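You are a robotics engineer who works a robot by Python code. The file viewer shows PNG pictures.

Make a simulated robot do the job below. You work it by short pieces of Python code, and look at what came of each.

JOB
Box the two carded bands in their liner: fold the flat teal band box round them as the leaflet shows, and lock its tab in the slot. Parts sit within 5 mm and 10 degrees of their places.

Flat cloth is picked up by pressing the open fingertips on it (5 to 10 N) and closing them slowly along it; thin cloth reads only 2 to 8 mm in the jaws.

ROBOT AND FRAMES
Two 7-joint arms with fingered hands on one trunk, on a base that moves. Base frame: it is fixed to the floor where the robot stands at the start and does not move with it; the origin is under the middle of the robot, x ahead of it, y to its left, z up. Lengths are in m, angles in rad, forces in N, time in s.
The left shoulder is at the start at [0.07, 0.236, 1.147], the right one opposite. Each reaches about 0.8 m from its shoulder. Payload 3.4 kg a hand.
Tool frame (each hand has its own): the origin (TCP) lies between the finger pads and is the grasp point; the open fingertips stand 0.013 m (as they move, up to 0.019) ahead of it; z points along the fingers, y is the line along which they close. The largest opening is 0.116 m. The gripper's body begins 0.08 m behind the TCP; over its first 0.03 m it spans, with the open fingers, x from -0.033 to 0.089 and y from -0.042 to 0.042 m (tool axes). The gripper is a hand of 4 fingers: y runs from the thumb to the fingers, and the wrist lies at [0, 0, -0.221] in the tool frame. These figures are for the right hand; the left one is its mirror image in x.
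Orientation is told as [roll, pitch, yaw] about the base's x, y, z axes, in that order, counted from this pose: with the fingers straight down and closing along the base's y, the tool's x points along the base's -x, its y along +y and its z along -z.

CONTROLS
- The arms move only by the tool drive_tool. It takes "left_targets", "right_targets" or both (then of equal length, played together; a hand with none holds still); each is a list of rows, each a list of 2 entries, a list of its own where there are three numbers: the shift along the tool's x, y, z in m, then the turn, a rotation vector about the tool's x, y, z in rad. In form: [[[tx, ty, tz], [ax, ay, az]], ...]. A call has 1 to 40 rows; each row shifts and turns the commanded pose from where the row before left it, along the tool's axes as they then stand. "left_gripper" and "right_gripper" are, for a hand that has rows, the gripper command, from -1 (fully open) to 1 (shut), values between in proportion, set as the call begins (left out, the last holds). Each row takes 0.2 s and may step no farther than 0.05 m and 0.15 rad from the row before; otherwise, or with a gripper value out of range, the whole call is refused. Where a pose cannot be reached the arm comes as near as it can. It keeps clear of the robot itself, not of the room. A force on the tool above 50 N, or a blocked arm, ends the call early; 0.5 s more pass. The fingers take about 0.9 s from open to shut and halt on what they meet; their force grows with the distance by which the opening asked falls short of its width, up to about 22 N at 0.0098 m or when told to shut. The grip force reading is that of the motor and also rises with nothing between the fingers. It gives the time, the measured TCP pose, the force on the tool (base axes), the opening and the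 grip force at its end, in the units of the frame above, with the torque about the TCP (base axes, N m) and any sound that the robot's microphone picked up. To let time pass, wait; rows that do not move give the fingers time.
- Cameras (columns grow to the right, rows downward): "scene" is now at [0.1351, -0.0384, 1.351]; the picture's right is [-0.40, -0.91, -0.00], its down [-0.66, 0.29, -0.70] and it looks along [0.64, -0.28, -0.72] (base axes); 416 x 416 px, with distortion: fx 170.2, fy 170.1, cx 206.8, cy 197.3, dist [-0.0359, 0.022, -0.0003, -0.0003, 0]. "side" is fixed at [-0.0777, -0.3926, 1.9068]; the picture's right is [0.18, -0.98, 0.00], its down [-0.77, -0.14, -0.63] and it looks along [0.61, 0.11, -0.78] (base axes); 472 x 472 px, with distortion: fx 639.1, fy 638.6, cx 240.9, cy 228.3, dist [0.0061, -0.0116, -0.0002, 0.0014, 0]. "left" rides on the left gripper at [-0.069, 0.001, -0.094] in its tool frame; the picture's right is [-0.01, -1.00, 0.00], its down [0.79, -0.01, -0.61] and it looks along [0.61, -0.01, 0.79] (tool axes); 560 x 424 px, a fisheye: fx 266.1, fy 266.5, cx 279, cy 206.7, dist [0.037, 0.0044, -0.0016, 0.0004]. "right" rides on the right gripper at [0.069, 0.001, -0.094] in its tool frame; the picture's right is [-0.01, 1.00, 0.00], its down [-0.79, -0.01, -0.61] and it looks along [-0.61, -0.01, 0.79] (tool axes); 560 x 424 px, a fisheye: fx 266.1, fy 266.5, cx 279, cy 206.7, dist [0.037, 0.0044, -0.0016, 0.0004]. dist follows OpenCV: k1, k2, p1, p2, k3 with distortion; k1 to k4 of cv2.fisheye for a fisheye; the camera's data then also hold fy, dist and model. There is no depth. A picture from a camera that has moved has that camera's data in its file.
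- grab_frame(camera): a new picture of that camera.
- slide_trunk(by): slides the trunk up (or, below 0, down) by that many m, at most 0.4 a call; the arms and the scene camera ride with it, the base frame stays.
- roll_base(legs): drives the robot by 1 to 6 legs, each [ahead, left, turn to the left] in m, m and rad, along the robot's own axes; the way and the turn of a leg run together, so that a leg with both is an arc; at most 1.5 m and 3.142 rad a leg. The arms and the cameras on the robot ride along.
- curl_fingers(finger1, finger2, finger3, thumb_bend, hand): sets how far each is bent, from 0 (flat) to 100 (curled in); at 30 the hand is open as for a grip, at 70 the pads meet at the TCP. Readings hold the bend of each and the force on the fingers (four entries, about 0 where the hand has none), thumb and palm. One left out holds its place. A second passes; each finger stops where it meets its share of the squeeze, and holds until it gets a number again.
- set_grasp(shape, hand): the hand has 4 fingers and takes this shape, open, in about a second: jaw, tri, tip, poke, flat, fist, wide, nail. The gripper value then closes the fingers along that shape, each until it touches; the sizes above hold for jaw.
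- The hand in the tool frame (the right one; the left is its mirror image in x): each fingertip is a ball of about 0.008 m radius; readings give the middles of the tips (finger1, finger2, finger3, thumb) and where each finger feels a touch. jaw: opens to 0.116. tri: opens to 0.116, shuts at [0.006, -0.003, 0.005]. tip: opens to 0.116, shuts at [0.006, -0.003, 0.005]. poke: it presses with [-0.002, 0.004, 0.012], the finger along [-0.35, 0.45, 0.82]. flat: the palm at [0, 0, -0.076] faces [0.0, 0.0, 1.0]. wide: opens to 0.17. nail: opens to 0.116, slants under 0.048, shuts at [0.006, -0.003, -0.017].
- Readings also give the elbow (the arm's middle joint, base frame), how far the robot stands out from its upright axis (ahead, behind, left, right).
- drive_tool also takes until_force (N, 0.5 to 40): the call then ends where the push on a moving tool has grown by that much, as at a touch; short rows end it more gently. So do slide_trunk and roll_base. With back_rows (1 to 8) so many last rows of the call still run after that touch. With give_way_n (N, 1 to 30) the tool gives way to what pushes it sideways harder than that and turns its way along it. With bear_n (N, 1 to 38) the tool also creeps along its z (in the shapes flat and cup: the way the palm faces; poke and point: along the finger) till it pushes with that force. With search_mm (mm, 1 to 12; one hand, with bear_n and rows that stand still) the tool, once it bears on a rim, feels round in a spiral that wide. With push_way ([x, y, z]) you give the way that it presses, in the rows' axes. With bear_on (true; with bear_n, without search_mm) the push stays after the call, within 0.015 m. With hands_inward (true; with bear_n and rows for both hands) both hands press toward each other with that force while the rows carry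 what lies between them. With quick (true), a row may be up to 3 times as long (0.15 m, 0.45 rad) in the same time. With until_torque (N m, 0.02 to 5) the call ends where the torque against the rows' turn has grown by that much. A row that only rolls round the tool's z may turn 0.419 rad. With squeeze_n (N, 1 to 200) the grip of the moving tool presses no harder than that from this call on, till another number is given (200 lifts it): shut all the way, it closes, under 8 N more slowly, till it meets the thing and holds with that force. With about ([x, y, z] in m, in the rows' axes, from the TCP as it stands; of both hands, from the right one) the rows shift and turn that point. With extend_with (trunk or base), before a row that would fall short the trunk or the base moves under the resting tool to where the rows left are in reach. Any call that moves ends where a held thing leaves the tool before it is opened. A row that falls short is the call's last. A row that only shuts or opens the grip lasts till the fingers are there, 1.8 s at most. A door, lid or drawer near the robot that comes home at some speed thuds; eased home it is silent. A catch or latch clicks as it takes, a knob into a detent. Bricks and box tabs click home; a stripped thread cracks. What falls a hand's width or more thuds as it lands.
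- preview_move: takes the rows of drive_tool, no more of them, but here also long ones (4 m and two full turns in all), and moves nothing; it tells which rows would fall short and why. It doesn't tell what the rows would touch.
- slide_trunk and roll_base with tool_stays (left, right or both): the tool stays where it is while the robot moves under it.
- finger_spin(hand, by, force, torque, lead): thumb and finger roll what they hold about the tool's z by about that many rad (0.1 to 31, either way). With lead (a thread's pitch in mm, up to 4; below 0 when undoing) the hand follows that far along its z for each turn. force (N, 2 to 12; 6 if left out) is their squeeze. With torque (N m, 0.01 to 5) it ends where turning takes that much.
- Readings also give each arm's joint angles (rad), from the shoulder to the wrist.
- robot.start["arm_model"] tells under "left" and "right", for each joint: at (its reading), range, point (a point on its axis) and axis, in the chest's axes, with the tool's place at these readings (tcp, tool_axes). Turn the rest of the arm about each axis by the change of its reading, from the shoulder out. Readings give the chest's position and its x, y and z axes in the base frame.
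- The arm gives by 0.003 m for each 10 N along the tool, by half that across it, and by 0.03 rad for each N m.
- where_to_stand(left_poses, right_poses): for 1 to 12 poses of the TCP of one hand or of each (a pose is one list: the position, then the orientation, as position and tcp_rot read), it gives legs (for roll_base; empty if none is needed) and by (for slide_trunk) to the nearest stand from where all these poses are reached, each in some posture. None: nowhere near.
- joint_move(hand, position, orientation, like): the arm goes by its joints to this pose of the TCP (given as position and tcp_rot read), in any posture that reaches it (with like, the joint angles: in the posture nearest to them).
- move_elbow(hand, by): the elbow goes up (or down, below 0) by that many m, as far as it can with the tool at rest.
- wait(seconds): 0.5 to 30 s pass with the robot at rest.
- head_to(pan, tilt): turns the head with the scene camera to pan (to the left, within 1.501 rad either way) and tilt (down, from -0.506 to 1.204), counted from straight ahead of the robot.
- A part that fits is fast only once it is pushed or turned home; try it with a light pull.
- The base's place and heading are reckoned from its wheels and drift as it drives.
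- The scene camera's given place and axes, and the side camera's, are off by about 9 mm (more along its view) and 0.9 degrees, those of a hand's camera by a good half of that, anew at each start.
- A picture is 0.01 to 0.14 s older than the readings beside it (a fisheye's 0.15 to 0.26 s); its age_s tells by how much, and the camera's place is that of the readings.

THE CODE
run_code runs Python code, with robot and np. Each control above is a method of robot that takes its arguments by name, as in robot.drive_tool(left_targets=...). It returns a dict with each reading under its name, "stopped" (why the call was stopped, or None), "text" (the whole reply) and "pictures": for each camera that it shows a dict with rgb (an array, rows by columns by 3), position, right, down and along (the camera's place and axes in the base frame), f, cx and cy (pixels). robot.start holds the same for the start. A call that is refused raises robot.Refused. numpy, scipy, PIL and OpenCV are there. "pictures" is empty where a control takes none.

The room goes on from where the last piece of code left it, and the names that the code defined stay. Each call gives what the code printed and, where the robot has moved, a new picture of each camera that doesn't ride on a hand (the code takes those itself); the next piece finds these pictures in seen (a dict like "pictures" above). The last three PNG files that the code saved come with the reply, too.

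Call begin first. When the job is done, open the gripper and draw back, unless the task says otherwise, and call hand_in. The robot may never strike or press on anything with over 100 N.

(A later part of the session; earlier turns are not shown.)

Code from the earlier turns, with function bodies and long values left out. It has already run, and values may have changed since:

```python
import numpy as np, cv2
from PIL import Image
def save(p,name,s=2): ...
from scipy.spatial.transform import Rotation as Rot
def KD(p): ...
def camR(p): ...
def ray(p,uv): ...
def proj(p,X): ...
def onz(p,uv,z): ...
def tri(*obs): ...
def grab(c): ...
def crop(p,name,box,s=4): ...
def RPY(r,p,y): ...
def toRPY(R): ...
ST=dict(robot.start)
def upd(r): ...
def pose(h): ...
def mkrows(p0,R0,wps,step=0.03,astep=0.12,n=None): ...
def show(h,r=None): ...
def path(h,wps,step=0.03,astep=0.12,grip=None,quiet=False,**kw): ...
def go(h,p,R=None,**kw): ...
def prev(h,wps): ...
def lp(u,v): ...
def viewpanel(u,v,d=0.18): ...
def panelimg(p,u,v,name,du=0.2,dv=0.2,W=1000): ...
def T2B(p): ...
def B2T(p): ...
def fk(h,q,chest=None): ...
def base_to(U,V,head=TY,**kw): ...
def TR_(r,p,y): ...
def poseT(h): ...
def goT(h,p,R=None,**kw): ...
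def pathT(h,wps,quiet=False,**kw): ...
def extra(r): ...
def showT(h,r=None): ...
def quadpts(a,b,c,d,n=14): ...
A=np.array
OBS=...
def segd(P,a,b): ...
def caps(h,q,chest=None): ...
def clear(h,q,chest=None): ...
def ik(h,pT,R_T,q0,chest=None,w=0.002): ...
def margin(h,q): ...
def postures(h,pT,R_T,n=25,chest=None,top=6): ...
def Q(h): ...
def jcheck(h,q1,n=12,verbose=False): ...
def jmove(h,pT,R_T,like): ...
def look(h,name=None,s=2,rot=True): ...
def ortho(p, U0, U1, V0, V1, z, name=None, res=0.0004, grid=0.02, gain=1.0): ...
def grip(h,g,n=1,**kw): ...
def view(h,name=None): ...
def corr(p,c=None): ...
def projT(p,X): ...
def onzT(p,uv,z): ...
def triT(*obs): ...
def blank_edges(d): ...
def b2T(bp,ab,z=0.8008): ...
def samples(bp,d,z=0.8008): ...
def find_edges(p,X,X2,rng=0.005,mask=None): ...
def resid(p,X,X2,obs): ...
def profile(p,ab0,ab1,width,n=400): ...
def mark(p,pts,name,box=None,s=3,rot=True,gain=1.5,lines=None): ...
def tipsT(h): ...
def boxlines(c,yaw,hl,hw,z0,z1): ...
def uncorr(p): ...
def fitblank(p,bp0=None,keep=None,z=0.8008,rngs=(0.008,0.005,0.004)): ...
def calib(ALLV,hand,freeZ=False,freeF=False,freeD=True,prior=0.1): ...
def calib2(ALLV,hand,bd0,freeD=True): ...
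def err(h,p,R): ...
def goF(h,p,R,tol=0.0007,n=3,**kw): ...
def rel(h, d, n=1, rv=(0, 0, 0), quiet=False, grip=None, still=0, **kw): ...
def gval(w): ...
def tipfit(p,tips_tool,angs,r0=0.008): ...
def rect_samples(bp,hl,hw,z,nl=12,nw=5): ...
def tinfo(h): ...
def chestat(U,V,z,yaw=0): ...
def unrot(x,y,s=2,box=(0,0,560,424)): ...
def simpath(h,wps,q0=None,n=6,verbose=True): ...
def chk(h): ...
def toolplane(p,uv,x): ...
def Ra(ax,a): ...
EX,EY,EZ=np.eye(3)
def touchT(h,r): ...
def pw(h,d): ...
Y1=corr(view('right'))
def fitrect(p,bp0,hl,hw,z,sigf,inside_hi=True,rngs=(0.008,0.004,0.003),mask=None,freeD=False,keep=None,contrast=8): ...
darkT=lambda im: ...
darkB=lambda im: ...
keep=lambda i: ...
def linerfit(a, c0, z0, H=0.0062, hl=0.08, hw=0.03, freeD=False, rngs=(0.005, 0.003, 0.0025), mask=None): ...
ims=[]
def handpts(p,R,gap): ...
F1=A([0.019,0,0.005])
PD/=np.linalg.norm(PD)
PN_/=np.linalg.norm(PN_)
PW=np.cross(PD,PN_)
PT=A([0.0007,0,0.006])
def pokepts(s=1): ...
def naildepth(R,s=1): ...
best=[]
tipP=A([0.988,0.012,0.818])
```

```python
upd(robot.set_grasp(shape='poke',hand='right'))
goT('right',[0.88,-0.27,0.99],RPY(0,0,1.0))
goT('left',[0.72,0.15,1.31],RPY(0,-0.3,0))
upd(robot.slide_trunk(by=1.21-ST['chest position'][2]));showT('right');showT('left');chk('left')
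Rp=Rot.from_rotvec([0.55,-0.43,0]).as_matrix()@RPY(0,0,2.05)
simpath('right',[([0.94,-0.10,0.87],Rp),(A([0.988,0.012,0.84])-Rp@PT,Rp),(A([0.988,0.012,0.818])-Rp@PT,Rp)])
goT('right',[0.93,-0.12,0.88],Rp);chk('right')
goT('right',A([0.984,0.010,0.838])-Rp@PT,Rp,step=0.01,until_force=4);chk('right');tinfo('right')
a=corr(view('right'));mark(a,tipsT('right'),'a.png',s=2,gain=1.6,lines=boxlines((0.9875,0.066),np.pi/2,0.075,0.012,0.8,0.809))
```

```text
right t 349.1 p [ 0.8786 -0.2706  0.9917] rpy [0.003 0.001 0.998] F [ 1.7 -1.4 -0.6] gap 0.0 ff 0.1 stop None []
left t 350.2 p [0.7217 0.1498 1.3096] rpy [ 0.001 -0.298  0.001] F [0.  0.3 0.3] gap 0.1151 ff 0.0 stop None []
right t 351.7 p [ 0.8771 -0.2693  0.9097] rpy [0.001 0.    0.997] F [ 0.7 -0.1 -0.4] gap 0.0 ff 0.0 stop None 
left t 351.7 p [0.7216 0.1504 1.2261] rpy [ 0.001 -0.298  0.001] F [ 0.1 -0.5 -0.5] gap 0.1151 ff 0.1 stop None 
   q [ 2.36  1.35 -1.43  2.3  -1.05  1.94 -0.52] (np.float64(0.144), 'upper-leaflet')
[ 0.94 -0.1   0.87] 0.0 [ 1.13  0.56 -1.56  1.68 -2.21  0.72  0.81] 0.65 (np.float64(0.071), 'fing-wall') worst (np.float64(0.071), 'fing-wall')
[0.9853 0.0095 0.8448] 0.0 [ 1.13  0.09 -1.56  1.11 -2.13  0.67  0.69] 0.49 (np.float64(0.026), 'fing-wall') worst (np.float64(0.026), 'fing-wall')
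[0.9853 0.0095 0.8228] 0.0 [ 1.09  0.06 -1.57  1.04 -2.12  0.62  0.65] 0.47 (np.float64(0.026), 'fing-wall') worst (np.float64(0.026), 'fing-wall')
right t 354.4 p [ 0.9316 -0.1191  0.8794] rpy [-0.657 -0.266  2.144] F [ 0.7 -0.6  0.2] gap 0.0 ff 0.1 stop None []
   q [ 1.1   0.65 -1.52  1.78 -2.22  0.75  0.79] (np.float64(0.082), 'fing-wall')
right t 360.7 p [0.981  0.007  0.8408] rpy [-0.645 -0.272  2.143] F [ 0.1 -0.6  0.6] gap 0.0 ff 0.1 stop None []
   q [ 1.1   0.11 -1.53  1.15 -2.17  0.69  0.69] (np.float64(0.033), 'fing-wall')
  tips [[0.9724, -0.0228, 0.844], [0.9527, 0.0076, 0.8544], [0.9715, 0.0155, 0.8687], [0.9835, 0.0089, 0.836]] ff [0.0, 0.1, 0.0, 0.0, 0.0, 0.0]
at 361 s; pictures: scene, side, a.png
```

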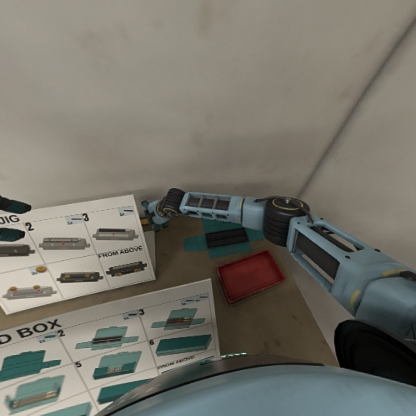

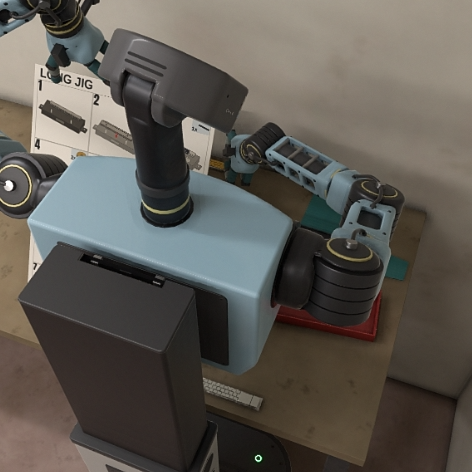

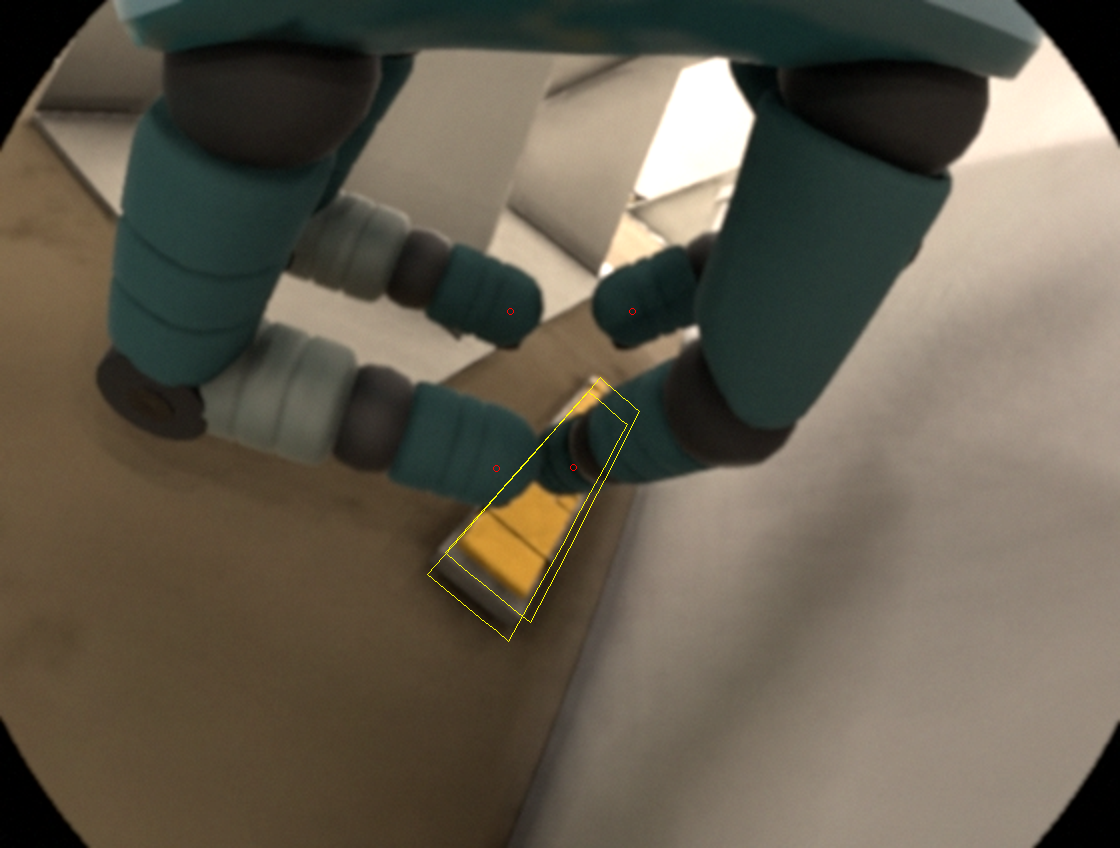

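```python
rel('right',[0.002,0.008,-0.008],n=3,until_force=3)
r=rel('right',[0,0,-0.016],n=14,until_force=1.5);tinfo('right');print(touchT('right',r))
r=rel('right',[-0.004,-0.04,0],n=12,bear_n=2,push_way=pw('right',[0,0,-1]));tinfo('right');print(touchT('right',r))
a=corr(view('right'));mark(a,tipsT('right'),'a.png',s=2,gain=1.6,lines=boxlines((0.9855,0.026),np.pi/2,0.075,0.012,0.8,0.809))
```

```text
right t 363.1 p [0.983  0.0149 0.8349] rpy [-0.646 -0.27   2.141] F [0.3 0.3 1.1] gap 0.0 ff 0.0 stop None []
right t 366.4 p [0.9818 0.0142 0.8202] rpy [-0.646 -0.27   2.141] F [ 0.2 -0.7  0.7] gap 0.0 ff 0.1 stop stopped in row 14 (right hand): the force on the tool changed by as much as was asked; the commanded pose now lies on the row's line, as far along as the tool got ['right_touch: [-, -, -, [0.0031, 0.0044, 0.0102]]', "stopped in row 14 (right hand): the force on the tool changed by as much as was asked; the commanded pose now lies on the row's line, as far along as the tool got"]
  tips [[0.9731, -0.0156, 0.8234], [0.9535, 0.0148, 0.8338], [0.9723, 0.0227, 0.8481], [0.9843, 0.0161, 0.8154]] ff [0.1, 0.0, 0.1, 0.0, 0.7, 0.0]
[None, None, None, [0.9841, 0.0155, 0.809]]
right t 369.3 p [ 0.9784 -0.026   0.8174] rpy [-0.648 -0.274  2.141] F [ 0.2 -0.3 -0.5] gap 0.0 ff 0.0 stop None []
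  tips [[0.9697, -0.0558, 0.8205], [0.9501, -0.0254, 0.831], [0.9689, -0.0176, 0.8453], [0.9801, -0.0253, 0.8129]] ff [0.0, 0.0, 0.0, 0.0, 0.1, 0.0]
None
at 370 s; pictures: scene, side, a.png
```

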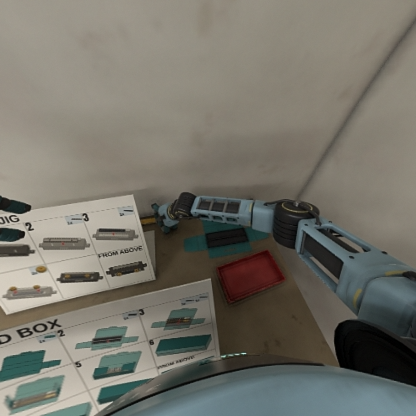

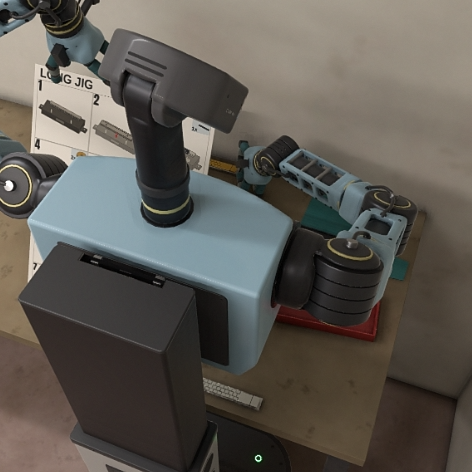

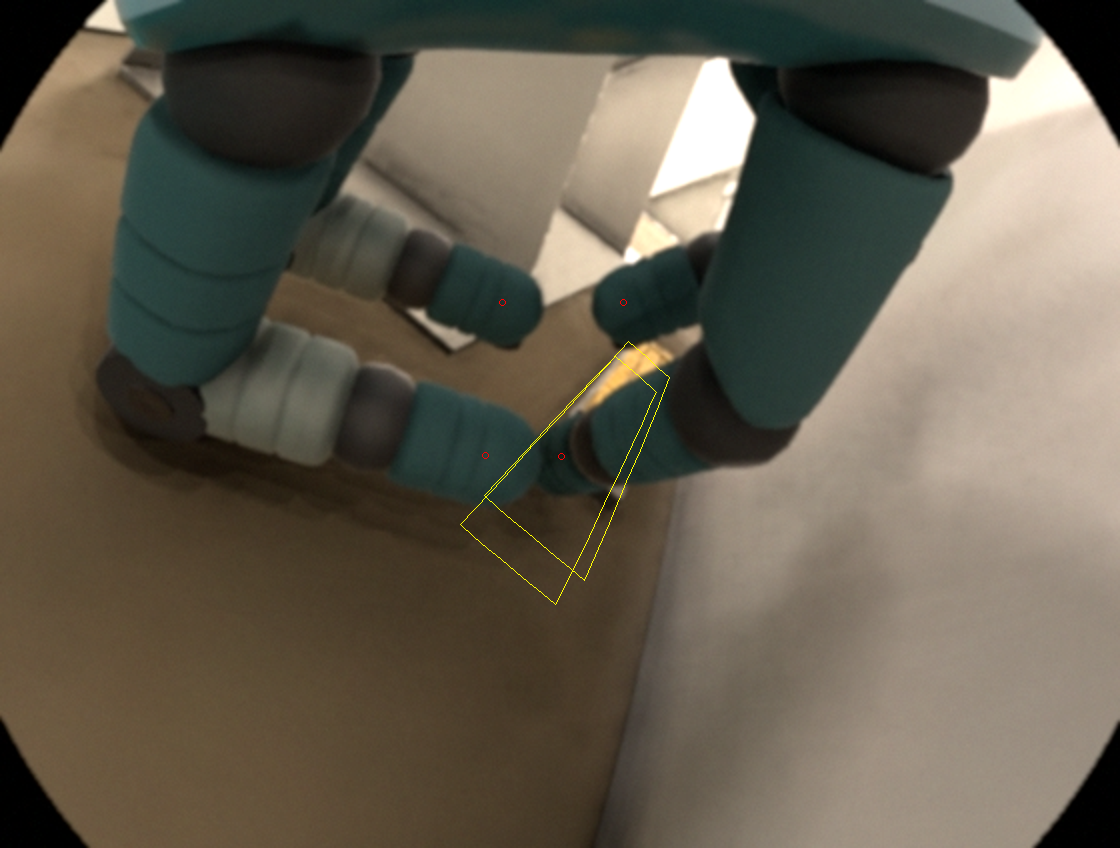

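```python
rel('right',[-0.01,-0.01,0.03],n=4)
upd(robot.set_grasp(shape='poke',hand='right'))
goT('right',[0.94,-0.05,0.87],Ra(EY,-0.2)@Ra(EX,0.3)@RPY(0,0,1.6));chk('right')
grip('right',0,n=1) if False else None
goT('right',[0.92,-0.07,0.88],Ra(EY,-0.2)@Ra(EX,0.2)@RPY(0,0,1.6));upd(robot.set_grasp(shape='jaw',hand='right'))
Y2=corr(view('right'));mark(Y2,None,'a.png',s=2,gain=1.6)
ortho(Y2,0.92,1.05,-0.07,0.17,0.809,'b.png',res=0.0002,gain=1.6,grid=0.01)
```

```text
right t 371.1 p [ 0.9678 -0.0341  0.8487] rpy [-0.647 -0.27   2.141] F [ 0.2 -0.4  0.6] gap 0.0 ff 0.1 stop None []
right t 373.6 p [ 0.9404 -0.0507  0.8688] rpy [-0.221 -0.289  1.663] F [-0.5 -0.7  1. ] gap 0.0 ff 0.1 stop None []
   q [ 1.16  0.19 -1.43  1.31 -2.02  1.16  1.06] (np.float64(0.046), 'wrist-leaflet')
right t 374.5 p [ 0.919  -0.0713  0.8793] rpy [-0.215 -0.194  1.638] F [0.3 0.1 0.5] gap 0.0 ff 0.1 stop None []
at 376 s; pictures: scene, side, a.png, b.png
```

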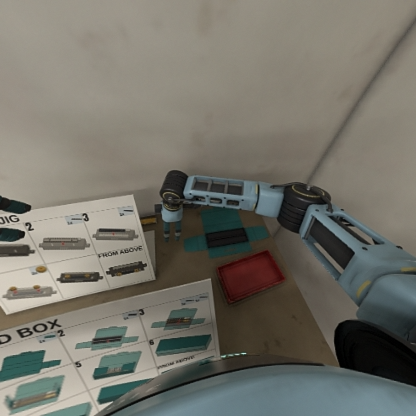

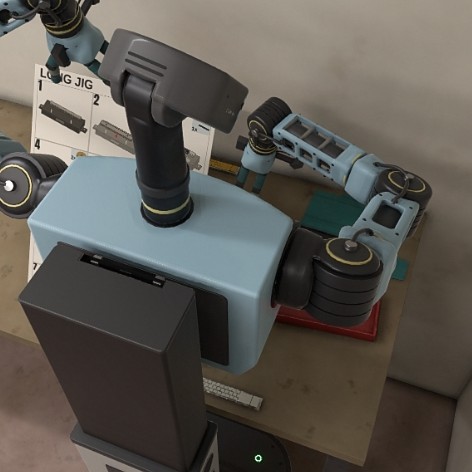

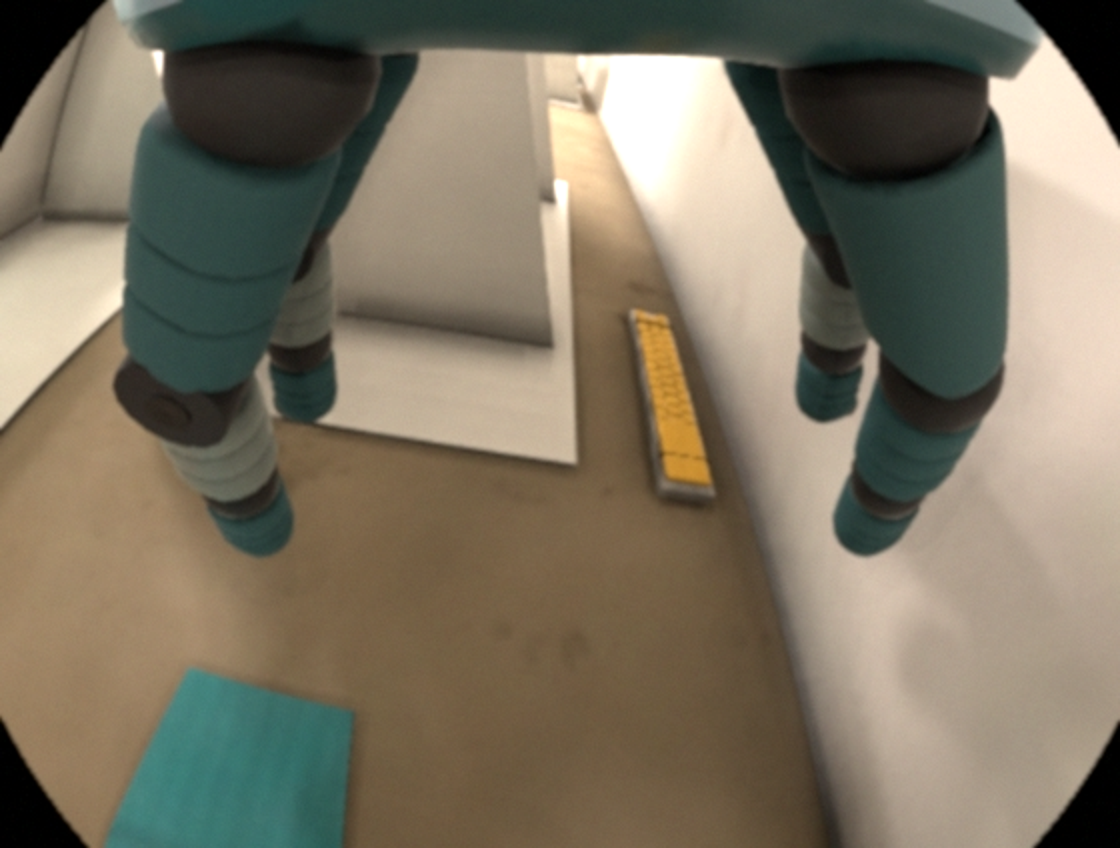

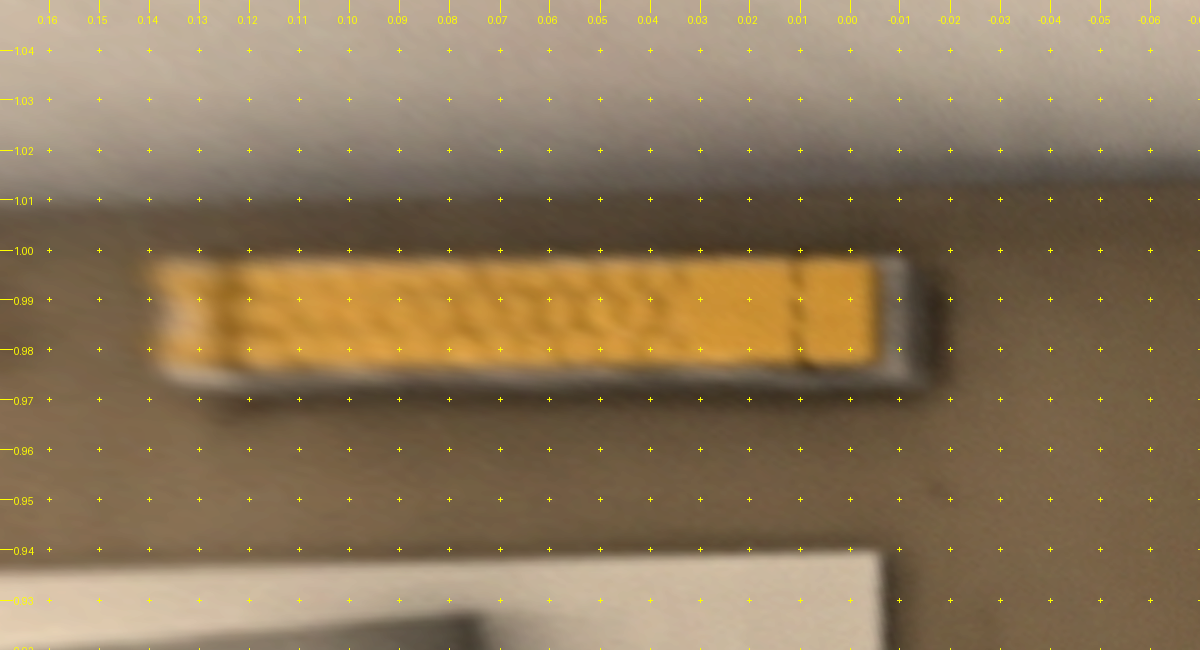

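```python
best=[];tipP=A([1.010,0.004,0.8095])
for yaw in np.arange(-0.6,2.7,0.15):
    for tu in np.arange(0.0,0.85,0.1):
        for tv in np.arange(0.0,0.85,0.1):
            R=Rot.from_rotvec([tv,-tu,0]).as_matrix()@RPY(0,0,yaw);P=tipP-R@PT;hp=[(R@q+P,r) for q,r in pokepts()]
            wall=1.028-max(q[0]+r for q,r in hp);tab=min(q[2]-r for q,r in hp[1:])-0.8;w=P-0.221*R[:,2]
            wall=min(wall,1.028-w[0]-0.07)
            lf=segd(OBS,w,P)-0.06
            if wall>0.007 and tab>0.013 and lf>0.03: best.append([float(round(v,3)) for v in ((R@PD)[0],(R@PD)[2],yaw,tu,tv,wall,tab,lf)])
best.sort();print(*best[:12],sep='\n')
```

```text
at 376 s; pictures: none, as the robot has not moved
```

```python
best=[]
for yaw in np.arange(-0.9,2.9,0.15):
    for tu in np.arange(0.0,0.95,0.1):
        for tv in np.arange(0.0,0.85,0.1):
            R=Rot.from_rotvec([tv,-tu,0]).as_matrix()@RPY(0,0,yaw);P=tipP-R@PT;hp=[(R@q+P,r) for q,r in pokepts()]
            wall=1.028-max(q[0]+r for q,r in hp[1:]);tab=min(q[2]-r for q,r in hp[1:])-0.8;w=P-0.221*R[:,2]
            wall=min(wall,1.028-w[0]-0.07)
            lf=segd(OBS,w,P)-0.06
            # distance of other finger parts to the band
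            bd=min(np.linalg.norm(np.maximum(np.abs(q-A([0.987,0.064,0.8045]))-A([0.012,0.076,0.0045]),0))-r for q,r in hp[1:])
            if wall>0.004 and tab>0.005 and lf>0.02 and bd>0.003: best.append([float(round(v,3)) for v in ((R@PD)[0],(R@PD)[2],yaw,tu,tv,wall,tab,lf,bd)])
best.sort();print(len(best),*best[:14],sep='\n')
```

```text
15
[0.605, -0.208, 0.15, 0.6, 0.5, 0.004, 0.011, 0.043, 0.004]
[0.625, -0.281, 0.15, 0.6, 0.4, 0.005, 0.013, 0.024, 0.004]
[0.65, -0.118, 0.0, 0.6, 0.6, 0.005, 0.006, 0.062, 0.006]
[0.67, -0.191, 0.0, 0.6, 0.5, 0.005, 0.01, 0.043, 0.006]
[0.689, -0.259, 0.0, 0.6, 0.4, 0.006, 0.014, 0.024, 0.006]
[0.702, -0.121, 0.0, 0.7, 0.5, 0.008, 0.007, 0.037, 0.003]
[0.713, -0.115, -0.15, 0.6, 0.6, 0.006, 0.005, 0.062, 0.008]
[0.731, -0.182, -0.15, 0.6, 0.5, 0.007, 0.009, 0.043, 0.008]
[0.748, -0.245, -0.15, 0.6, 0.4, 0.007, 0.013, 0.024, 0.008]
[0.76, -0.107, -0.15, 0.7, 0.5, 0.009, 0.005, 0.037, 0.005]
[0.769, -0.121, -0.3, 0.6, 0.6, 0.005, 0.005, 0.062, 0.011]
[0.785, -0.183, -0.3, 0.6, 0.5, 0.006, 0.009, 0.043, 0.011]
[0.801, -0.24, -0.3, 0.6, 0.4, 0.006, 0.012, 0.024, 0.01]
[0.832, -0.192, -0.45, 0.6, 0.5, 0.005, 0.009, 0.043, 0.01]
at 376 s; pictures: none, as the robot has not moved
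```

```python
Rh=Ra(EY,0.05)@Ra(EX,0.5)@RPY(0,0,np.pi/2);TH=A([0.019,-0.066,0.005])
def at(R,off,P): return A(P,float)-R@A(off,float)
simpath('right',[(at(Rh,TH,[1.0,-0.06,0.85]),Rh),(at(Rh,TH,[1.011,0.004,0.83]),Rh),(at(Rh,TH,[1.011,0.004,0.81]),Rh),(at(Rh,TH,[0.985,0.004,0.81]),Rh)])
goT('right',at(Rh,TH,[0.995,-0.06,0.85]),Rh);chk('right')
goT('right',at(Rh,TH,[1.009,0.002,0.828]),Rh,step=0.006,until_force=3);chk('right');tinfo('right')
a=corr(view('right'));mark(a,np.r_[tipsT('right'),[tipsT('right')[3]*[1,1,0]+[0,0,0.8]]],'a.png',s=2,gain=1.6,lines=boxlines((0.987,0.064),np.pi/2,0.075,0.012,0.8,0.809))
```

```text
[ 0.9348 -0.0457  0.8668] 0.0 [ 1.09  0.16 -1.27  1.08 -1.71  1.18  0.8 ] 0.56 (np.float64(0.024), 'wrist-wall') worst (np.float64(0.024), 'wrist-wall')
[0.9458 0.0183 0.8468] 0.0 [ 1.12 -0.16 -1.27  0.63 -1.7   1.12  0.66] 0.24 (np.float64(0.016), 'wrist-wall') worst (np.float64(0.016), 'wrist-wall')
[0.9458 0.0183 0.8268] 0.0 [ 1.1  -0.22 -1.26  0.51 -1.69  1.09  0.58] 0.19 (np.float64(0.017), 'wrist-wall') worst (np.float64(0.016), 'wrist-wall')
[0.9198 0.0183 0.8268] 0.0 [ 1.05 -0.07 -1.31  0.83 -1.75  1.08  0.77] 0.33 (np.float64(0.029), 'wrist-leaflet') worst (np.float64(0.016), 'wrist-wall')
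right t 377.3 p [ 0.9312 -0.0455  0.8669] rpy [ 0.055 -0.498  1.543] F [-0.5  0.8  0.4] gap 0.1158 ff 0.0 stop None []
   q [ 1.09  0.18 -1.28  1.13 -1.72  1.18  0.83] (np.float64(0.031), 'wrist-wall')
right t 380.4 p [0.9418 0.0169 0.8478] rpy [ 0.059 -0.497  1.544] F [ 0.2 -0.4  0.3] gap 0.1158 ff 0.1 stop None []
   q [ 1.12 -0.12 -1.29  0.71 -1.7   1.12  0.71] (np.float64(0.021), 'wrist-wall')
  tips [[0.8746, 0.002, 0.8388], [0.8759, 0.0359, 0.8555], [1.0077, 0.0359, 0.8491], [1.0072, 0.0035, 0.8313]] ff [0.0, 0.0, 0.0, 0.0, 0.0, 0.1]
at 381 s; pictures: scene, side, a.png
```

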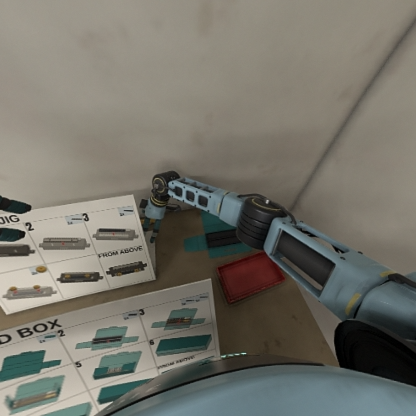

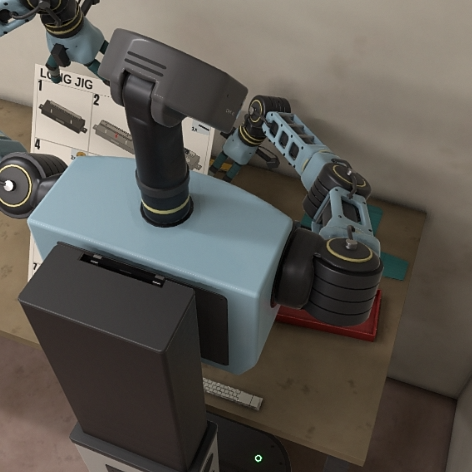

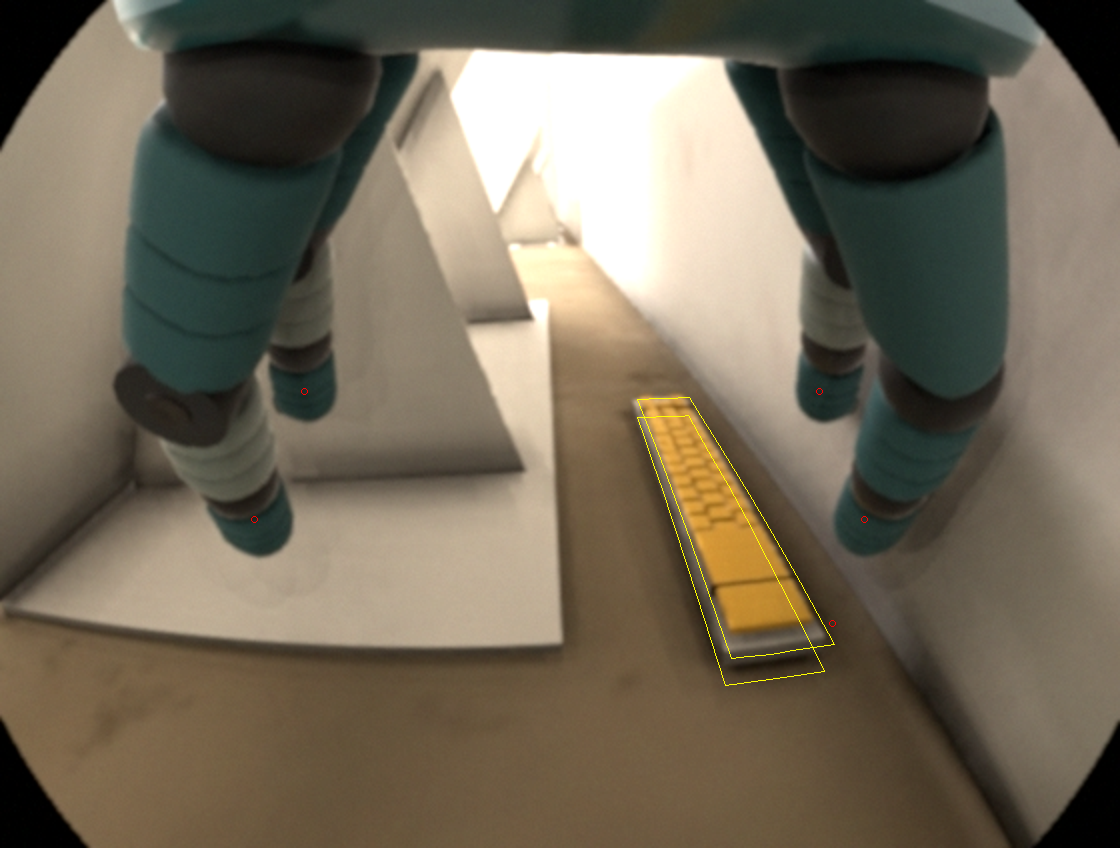

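```python
rel('right',[0.0035,0.008,-0.005],n=3,until_force=3)
r=rel('right',[0,0,0.8092-tipsT('right')[3,2]],n=10,until_force=1.5);tinfo('right')
if r['stopped']: rel('right',[0,0,0.0007])
r=rel('right',[-0.027,0,0],n=12,until_force=4);tinfo('right');chk('right')
r=rel('right',[0.004,0,0.0],n=1);r=rel('right',[0.0,-0.01,0.025],n=4)
a=corr(view('right'));mark(a,tipsT('right'),'a.png',s=2,gain=1.6)
ortho(a,0.92,1.05,-0.07,0.17,0.809,'b.png',res=0.0002,gain=1.6,grid=0.01)
```

```text
right t 382.0 p [0.9461 0.0254 0.8421] rpy [ 0.059 -0.498  1.543] F [ 0.2  0.1 -0.3] gap 0.1158 ff 0.0 stop None []
right t 385.1 p [0.9471 0.0244 0.8251] rpy [ 0.056 -0.496  1.542] F [0.2 0.3 0.1] gap 0.1158 ff 0.0 stop None []
  tips [[0.8799, 0.0097, 0.8159], [0.8813, 0.0436, 0.8326], [1.0131, 0.0432, 0.8266], [1.0125, 0.0108, 0.8088]] ff [0.0, 0.1, 0.1, 0.0, 0.0, 0.0]
right t 387.9 p [0.9202 0.0241 0.8257] rpy [ 0.055 -0.496  1.542] F [ 0.2  0.4 -0.1] gap 0.1158 ff 0.0 stop None ['right_touch: [-, -, -, [0.0198, -0.0588, 0.0076]]']
  tips [[0.853, 0.0094, 0.8165], [0.8544, 0.0433, 0.8331], [0.9862, 0.0429, 0.8272], [0.9856, 0.0104, 0.8094]] ff [0.0, 0.0, 0.0, 0.0, 0.3, 0.0]
   q [ 1.06 -0.09 -1.33  0.81 -1.74  1.07  0.78] (np.float64(0.022), 'wrist-leaflet')
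right t 389.3 p [0.9246 0.0244 0.8258] rpy [ 0.056 -0.496  1.542] F [ 0.3 -0.  -0.2] gap 0.1158 ff 0.0 stop None []
right t 390.6 p [0.9242 0.0136 0.8495] rpy [ 0.055 -0.496  1.542] F [-0.3 -0.3  1.2] gap 0.1158 ff 0.1 stop None []
at 391 s; pictures: scene, side, a.png, b.png
```

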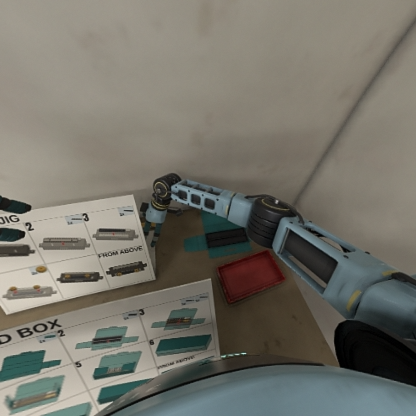

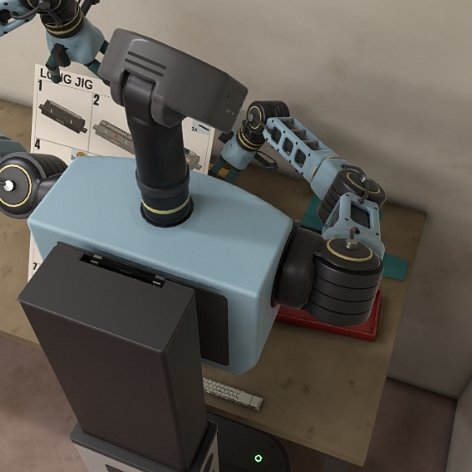

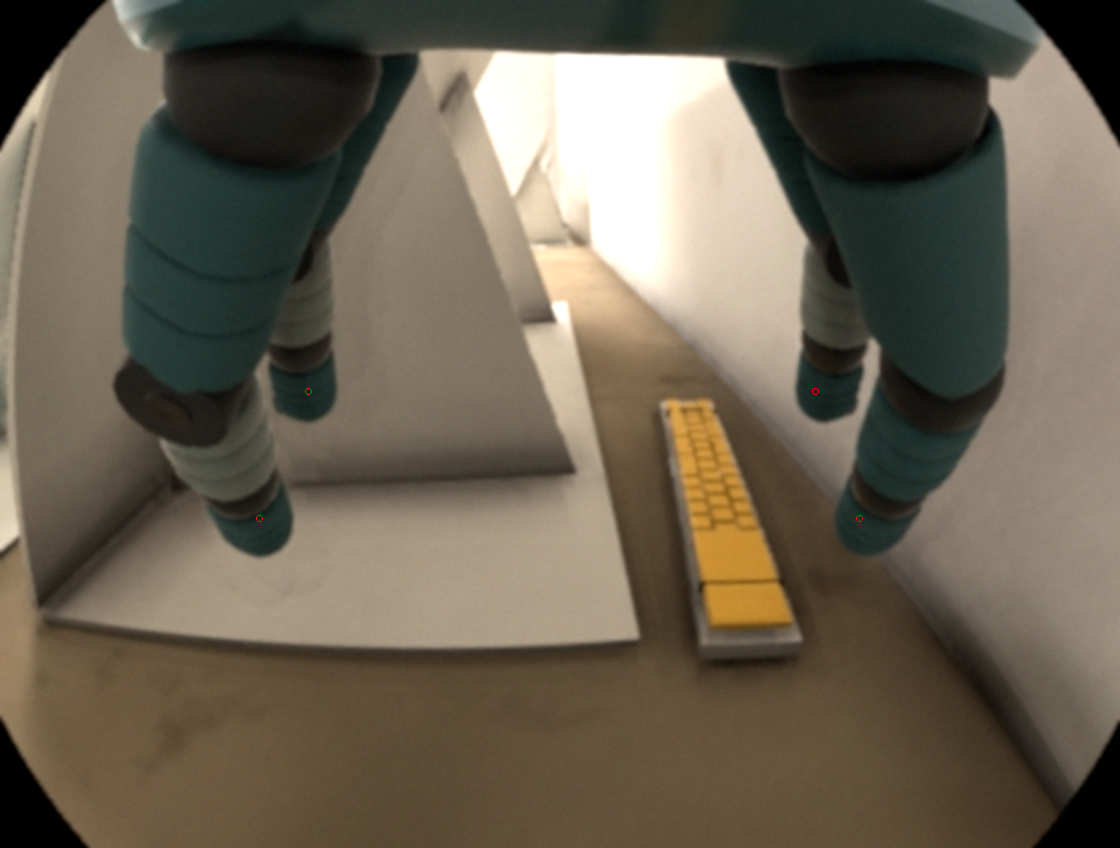

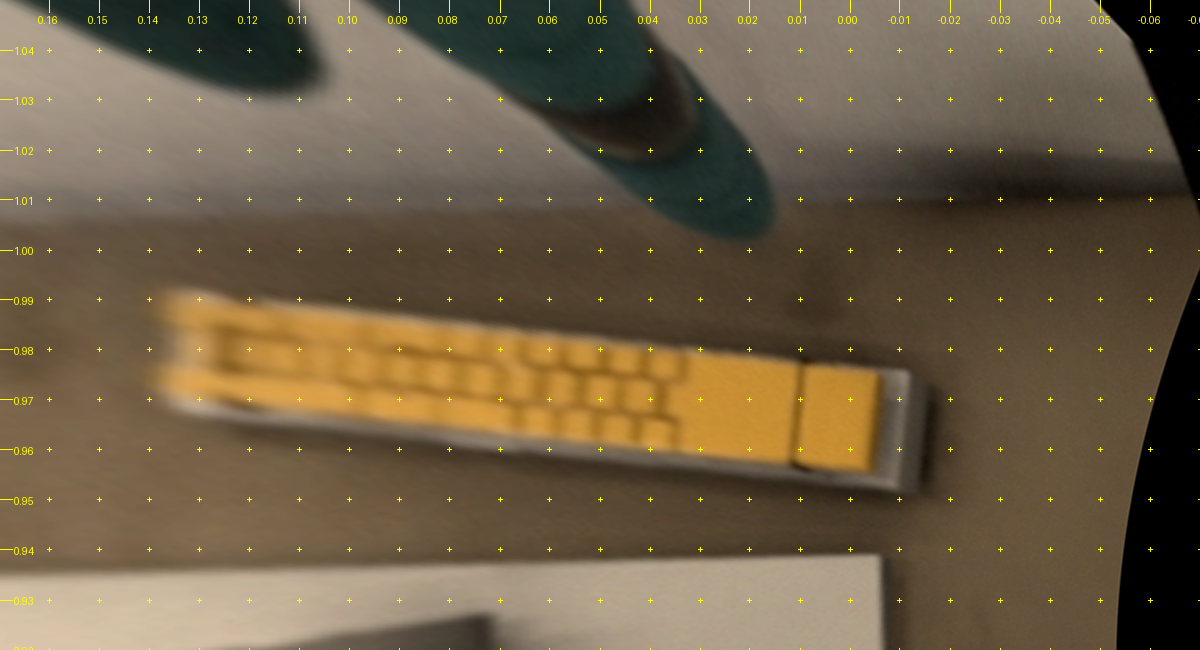

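```python
Rq=Ra(EY,-0.03)@Ra(EZ,-0.11)@Ra(EX,0.5)@RPY(0,0,np.pi/2)
grip('right',gval(0.030),n=4,squeeze_n=200)
goF('right',at(Rq,F1,[0.9675,0.007,0.826]),Rq);chk('right');tinfo('right')
r=rel('right',[0,0,0.8092-tipsT('right')[[0,3],2].mean()],n=12,until_force=1.5);tinfo('right');print(touchT('right',r))
r=grip('right',1,n=4,squeeze_n=3);tinfo('right');print(touchT('right',r))
r=rel('right',[-0.005,-0.045,0.0005],n=10);tinfo('right')
a=corr(view('right'));mark(a,tipsT('right'),'a.png',s=2,gain=1.6)
```

```text
right t 393.4 p [0.9242 0.0137 0.8496] rpy [ 0.056 -0.496  1.542] F [0.4 0.1 0. ] gap 0.0281 ff 0.0 stop None ['left_mean force: [0.06, 0.1, 0.07]', 'right_mean force: [-0.12, 0.02, -0.21]']
right t 396.3 p [0.9689 0.022  0.8385] rpy [-0.044 -0.507  1.479] F [-12.4  -3.    2.5] gap 0.0282 ff 0.0 stop None ['right_touch: [-, -, [-0.02, -0.0564, -0.0375], -]']
   q [ 1.12 -0.17 -1.32  0.63 -1.76  0.99  0.77] (np.float64(0.023), 'wrist-wall')
  tips [[0.945, 0.0103, 0.8247], [0.9484, 0.0427, 0.8421], [0.9926, 0.0386, 0.8451], [0.9906, 0.0061, 0.8268]] ff [0.1, 0.0, 12.4, 0.1, 0.0, 0.1]
right t 397.4 p [0.9692 0.0227 0.8368] rpy [-0.047 -0.507  1.481] F [-10.   -1.3   0.7] gap 0.0282 ff 0.1 stop stopped in row 3 (right hand): the force on the tool changed by as much as was asked; the commanded pose now lies on the row's line, as far along as the tool got ['right_touch: [-, -, [-0.0193, -0.0556, -0.038], -]', "stopped in row 3 (right hand): the force on the tool changed by as much as was asked; the commanded pose now lies on the row's line, as far along as the tool got"]
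  tips [[0.9453, 0.0109, 0.8229], [0.9486, 0.0434, 0.8404], [0.9946, 0.0391, 0.8433], [0.991, 0.0068, 0.8252]] ff [0.0, 0.1, 9.9, 0.0, 0.1, 0.0]
[None, None, [1.0225, 0.0151, 0.8816], None]
right t 399.4 p [0.9697 0.0203 0.838 ] rpy [-0.013 -0.5    1.475] F [0.2 0.1 0.1] gap 0.0 ff 3.1 stop None ['left_mean force: [-0.02, 0.05, 0.05]', 'right_mean force: [-2.34, 0.0, 0.39]']
  tips [[0.9608, 0.0067, 0.825], [0.9653, 0.0403, 0.8419], [0.9784, 0.0388, 0.8429], [0.9728, 0.0064, 0.8255]] ff [0.0, 0.0, 0.0, 0.1, 0.1, 0.0]
None
right t 401.8 p [ 0.9644 -0.0225  0.8372] rpy [-0.013 -0.5    1.475] F [-0.2 -0.   0.5] gap 0.0 ff 2.9 stop None []
  tips [[0.9555, -0.036, 0.8242], [0.9601, -0.0025, 0.8411], [0.9732, -0.0039, 0.8421], [0.9676, -0.0363, 0.8247]] ff [0.0, 0.0, 0.0, 0.1, 0.0, 0.0]
at 402 s; pictures: scene, side, a.png
```

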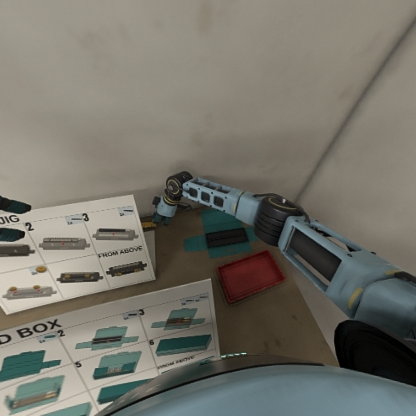

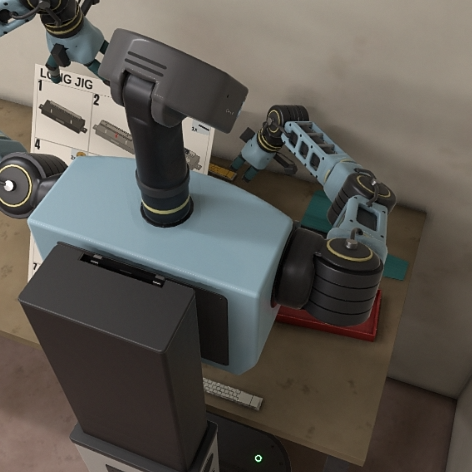

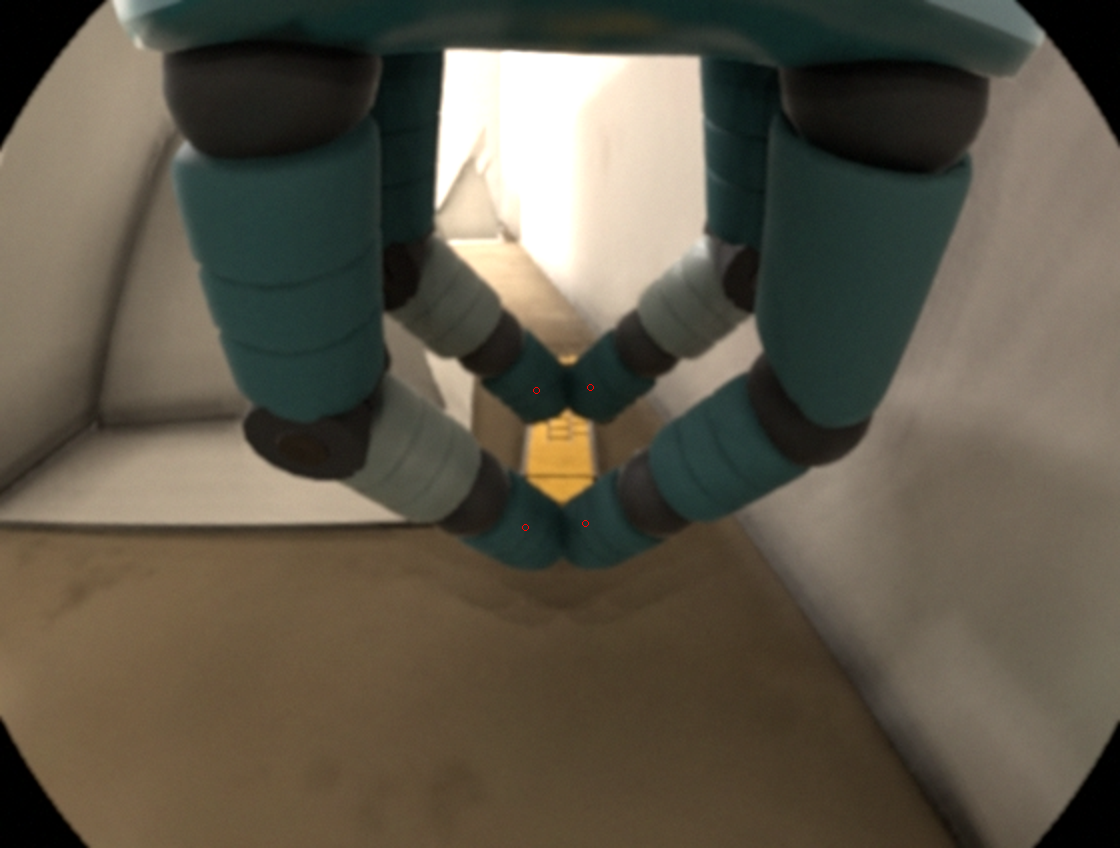

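```python
WALLU=1.024
Rq=Ra(EY,-0.09)@Ra(EZ,-0.11)@Ra(EX,0.5)@RPY(0,0,np.pi/2)
goT('right',at(Rq,F1,[0.960,-0.03,0.826]),Rq,grip=gval(0.026),squeeze_n=200);grip('right',gval(0.026),n=3)
r=goT('right',at(Rq,F1,[0.9655,0.008,0.822]),Rq,step=0.005,until_force=2);tinfo('right')
a=corr(view('right'));t=tipsT('right')[[0,3]];mark(a,np.r_[t,t*[1,1,0]+[0,0,0.809]],'a.png',box=(140,60,420,300),s=4,gain=1.5)
ortho(a,0.92,1.01,-0.04,0.1,0.809,'b.png',res=0.00015,gain=1.6,grid=0.01)
```

```text
right t 403.1 p [ 0.9602 -0.0167  0.8396] rpy [-0.108 -0.508  1.509] F [-0.8  0.6 -0.2] gap 0.0246 ff 0.0 stop None []
right t 403.9 p [ 0.9602 -0.0163  0.8396] rpy [-0.106 -0.508  1.509] F [ 0.4 -0.6  0.5] gap 0.0264 ff 0.1 stop None ['left_mean force: [0.05, -0.23, 0.05]', 'right_mean force: [-0.24, -0.2, -0.03]']
right t 406.0 p [0.9646 0.0218 0.8362] rpy [-0.101 -0.51   1.51 ] F [0.1 0.1 0.7] gap 0.0265 ff 0.1 stop None []
  tips [[0.9435, 0.0101, 0.8213], [0.9453, 0.044, 0.8396], [0.9865, 0.0379, 0.8429], [0.9848, 0.0058, 0.8252]] ff [0.0, 0.0, 0.0, 0.0, 0.0, 0.0]
at 406 s; pictures: scene, side, a.png, b.png
```

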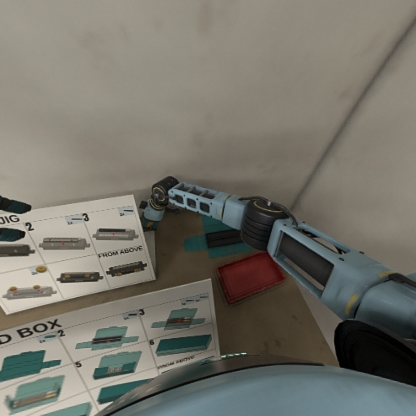

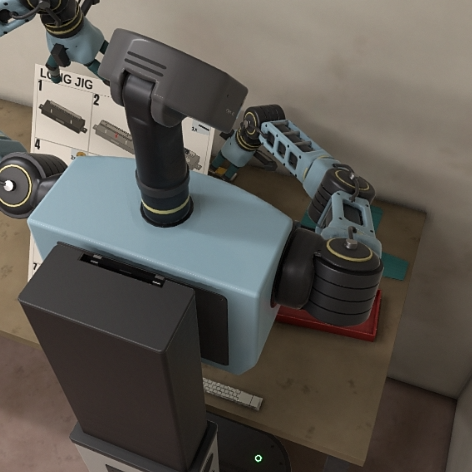

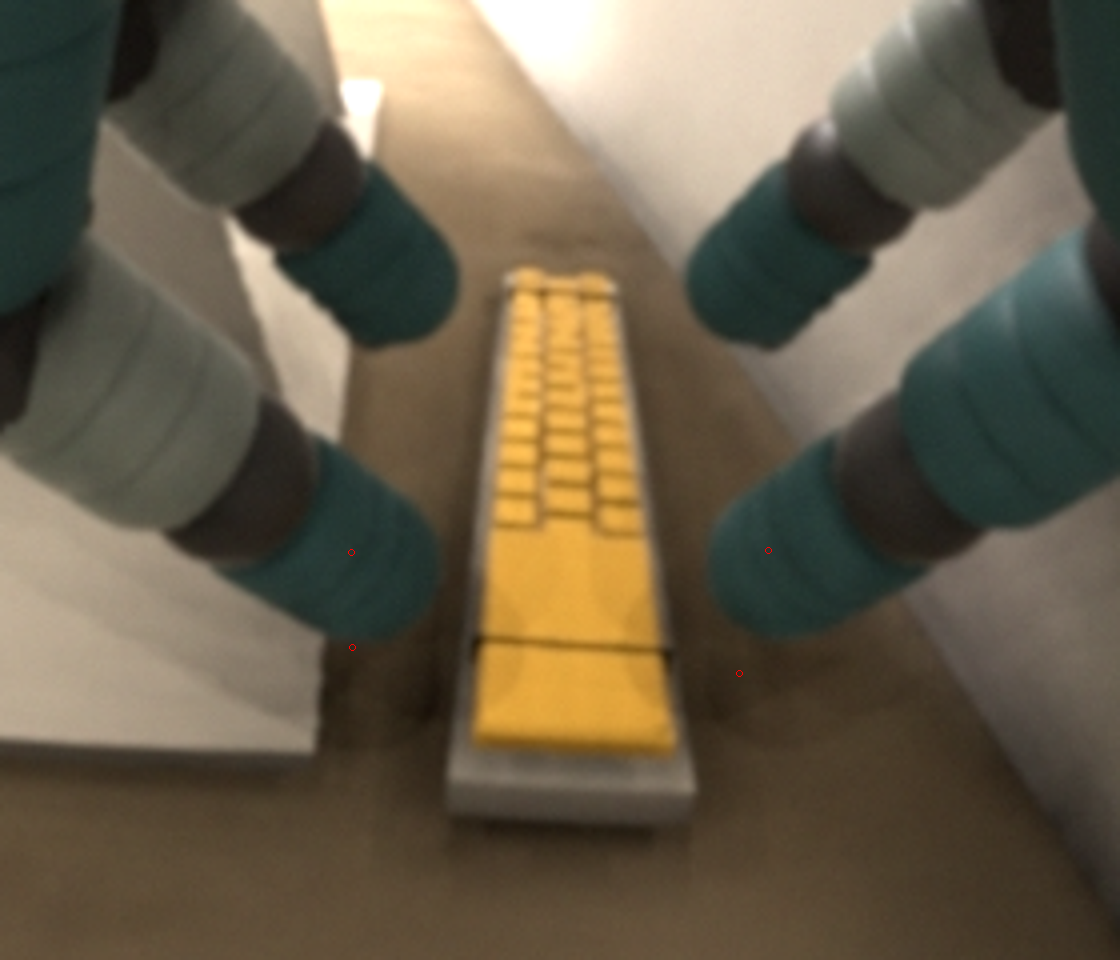

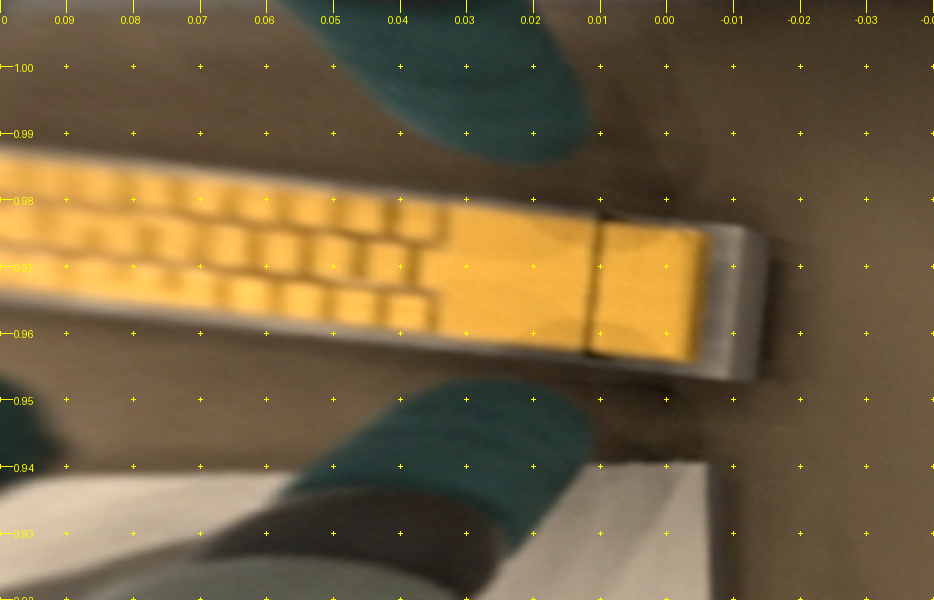

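```python
r=rel('right',[0.001,0,0.8085-tipsT('right')[0,2]],n=10,until_force=1.5);tinfo('right');print(touchT('right',r))
r=grip('right',1,n=4,squeeze_n=3);tinfo('right');print(touchT('right',r))
if ST['right_finger_gap']>0.008:
    r=rel('right',[-0.005,-0.045,0.0],n=10,until_force=5);tinfo('right')
a=corr(view('right'));mark(a,tipsT('right'),'a.png',s=2,gain=1.6)
```

```text
right t 409.2 p [0.9671 0.0225 0.8245] rpy [-0.099 -0.506  1.507] F [-0.2  0.3  1.3] gap 0.0266 ff 0.0 stop stopped in row 10 (right hand): the force on the tool changed by as much as was asked; the commanded pose now lies on the row's line, as far along as the tool got ['right_touch: [[0.0228, 0.0224, 0.014], -, -, -]', "stopped in row 10 (right hand): the force on the tool changed by as much as was asked; the commanded pose now lies on the row's line, as far along as the tool got"]
  tips [[0.946, 0.0104, 0.8102], [0.9478, 0.0448, 0.8278], [0.9891, 0.0387, 0.8311], [0.9873, 0.0065, 0.8135]] ff [0.5, 0.0, 0.1, 0.1, 0.0, 0.0]
[[0.9455, 0.0118, 0.7993], None, None, None]
right t 411.1 p [0.967  0.0228 0.8248] rpy [-0.1   -0.509  1.51 ] F [-0.5 -0.2  2.1] gap 0.0094 ff 3.0 stop None ['left_mean force: [-0.04, -0.05, -0.18]', 'right_mean force: [-0.05, 0.18, 0.28]', 'right_touch: [[0.0195, 0.0106, 0.0077], -, -, [0.0207, -0.0096, 0.008]]']
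  tips [[0.951, 0.0104, 0.8106], [0.9627, 0.0419, 0.8291], [0.976, 0.0398, 0.8305], [0.9819, 0.0073, 0.8133]] ff [1.8, 0.1, 0.1, 0.1, 2.0, 0.0]
[[0.9564, 0.0106, 0.8077], None, None, [0.9764, 0.0075, 0.8086]]
right t 413.5 p [ 0.9617 -0.0218  0.8272] rpy [-0.104 -0.506  1.511] F [-0.6  2.   3.3] gap 0.0074 ff 3.0 stop None ['right_touch: [[0.0204, 0.0083, 0.0081], -, -, [0.0207, -0.0108, 0.0101]]']
  tips [[0.948, -0.0349, 0.8135], [0.9575, -0.0027, 0.8315], [0.9708, -0.0048, 0.8329], [0.9721, -0.0374, 0.8165]] ff [1.0, 0.0, 0.1, 0.0, 3.2, 0.0]
at 414 s; pictures: scene, side, a.png
```

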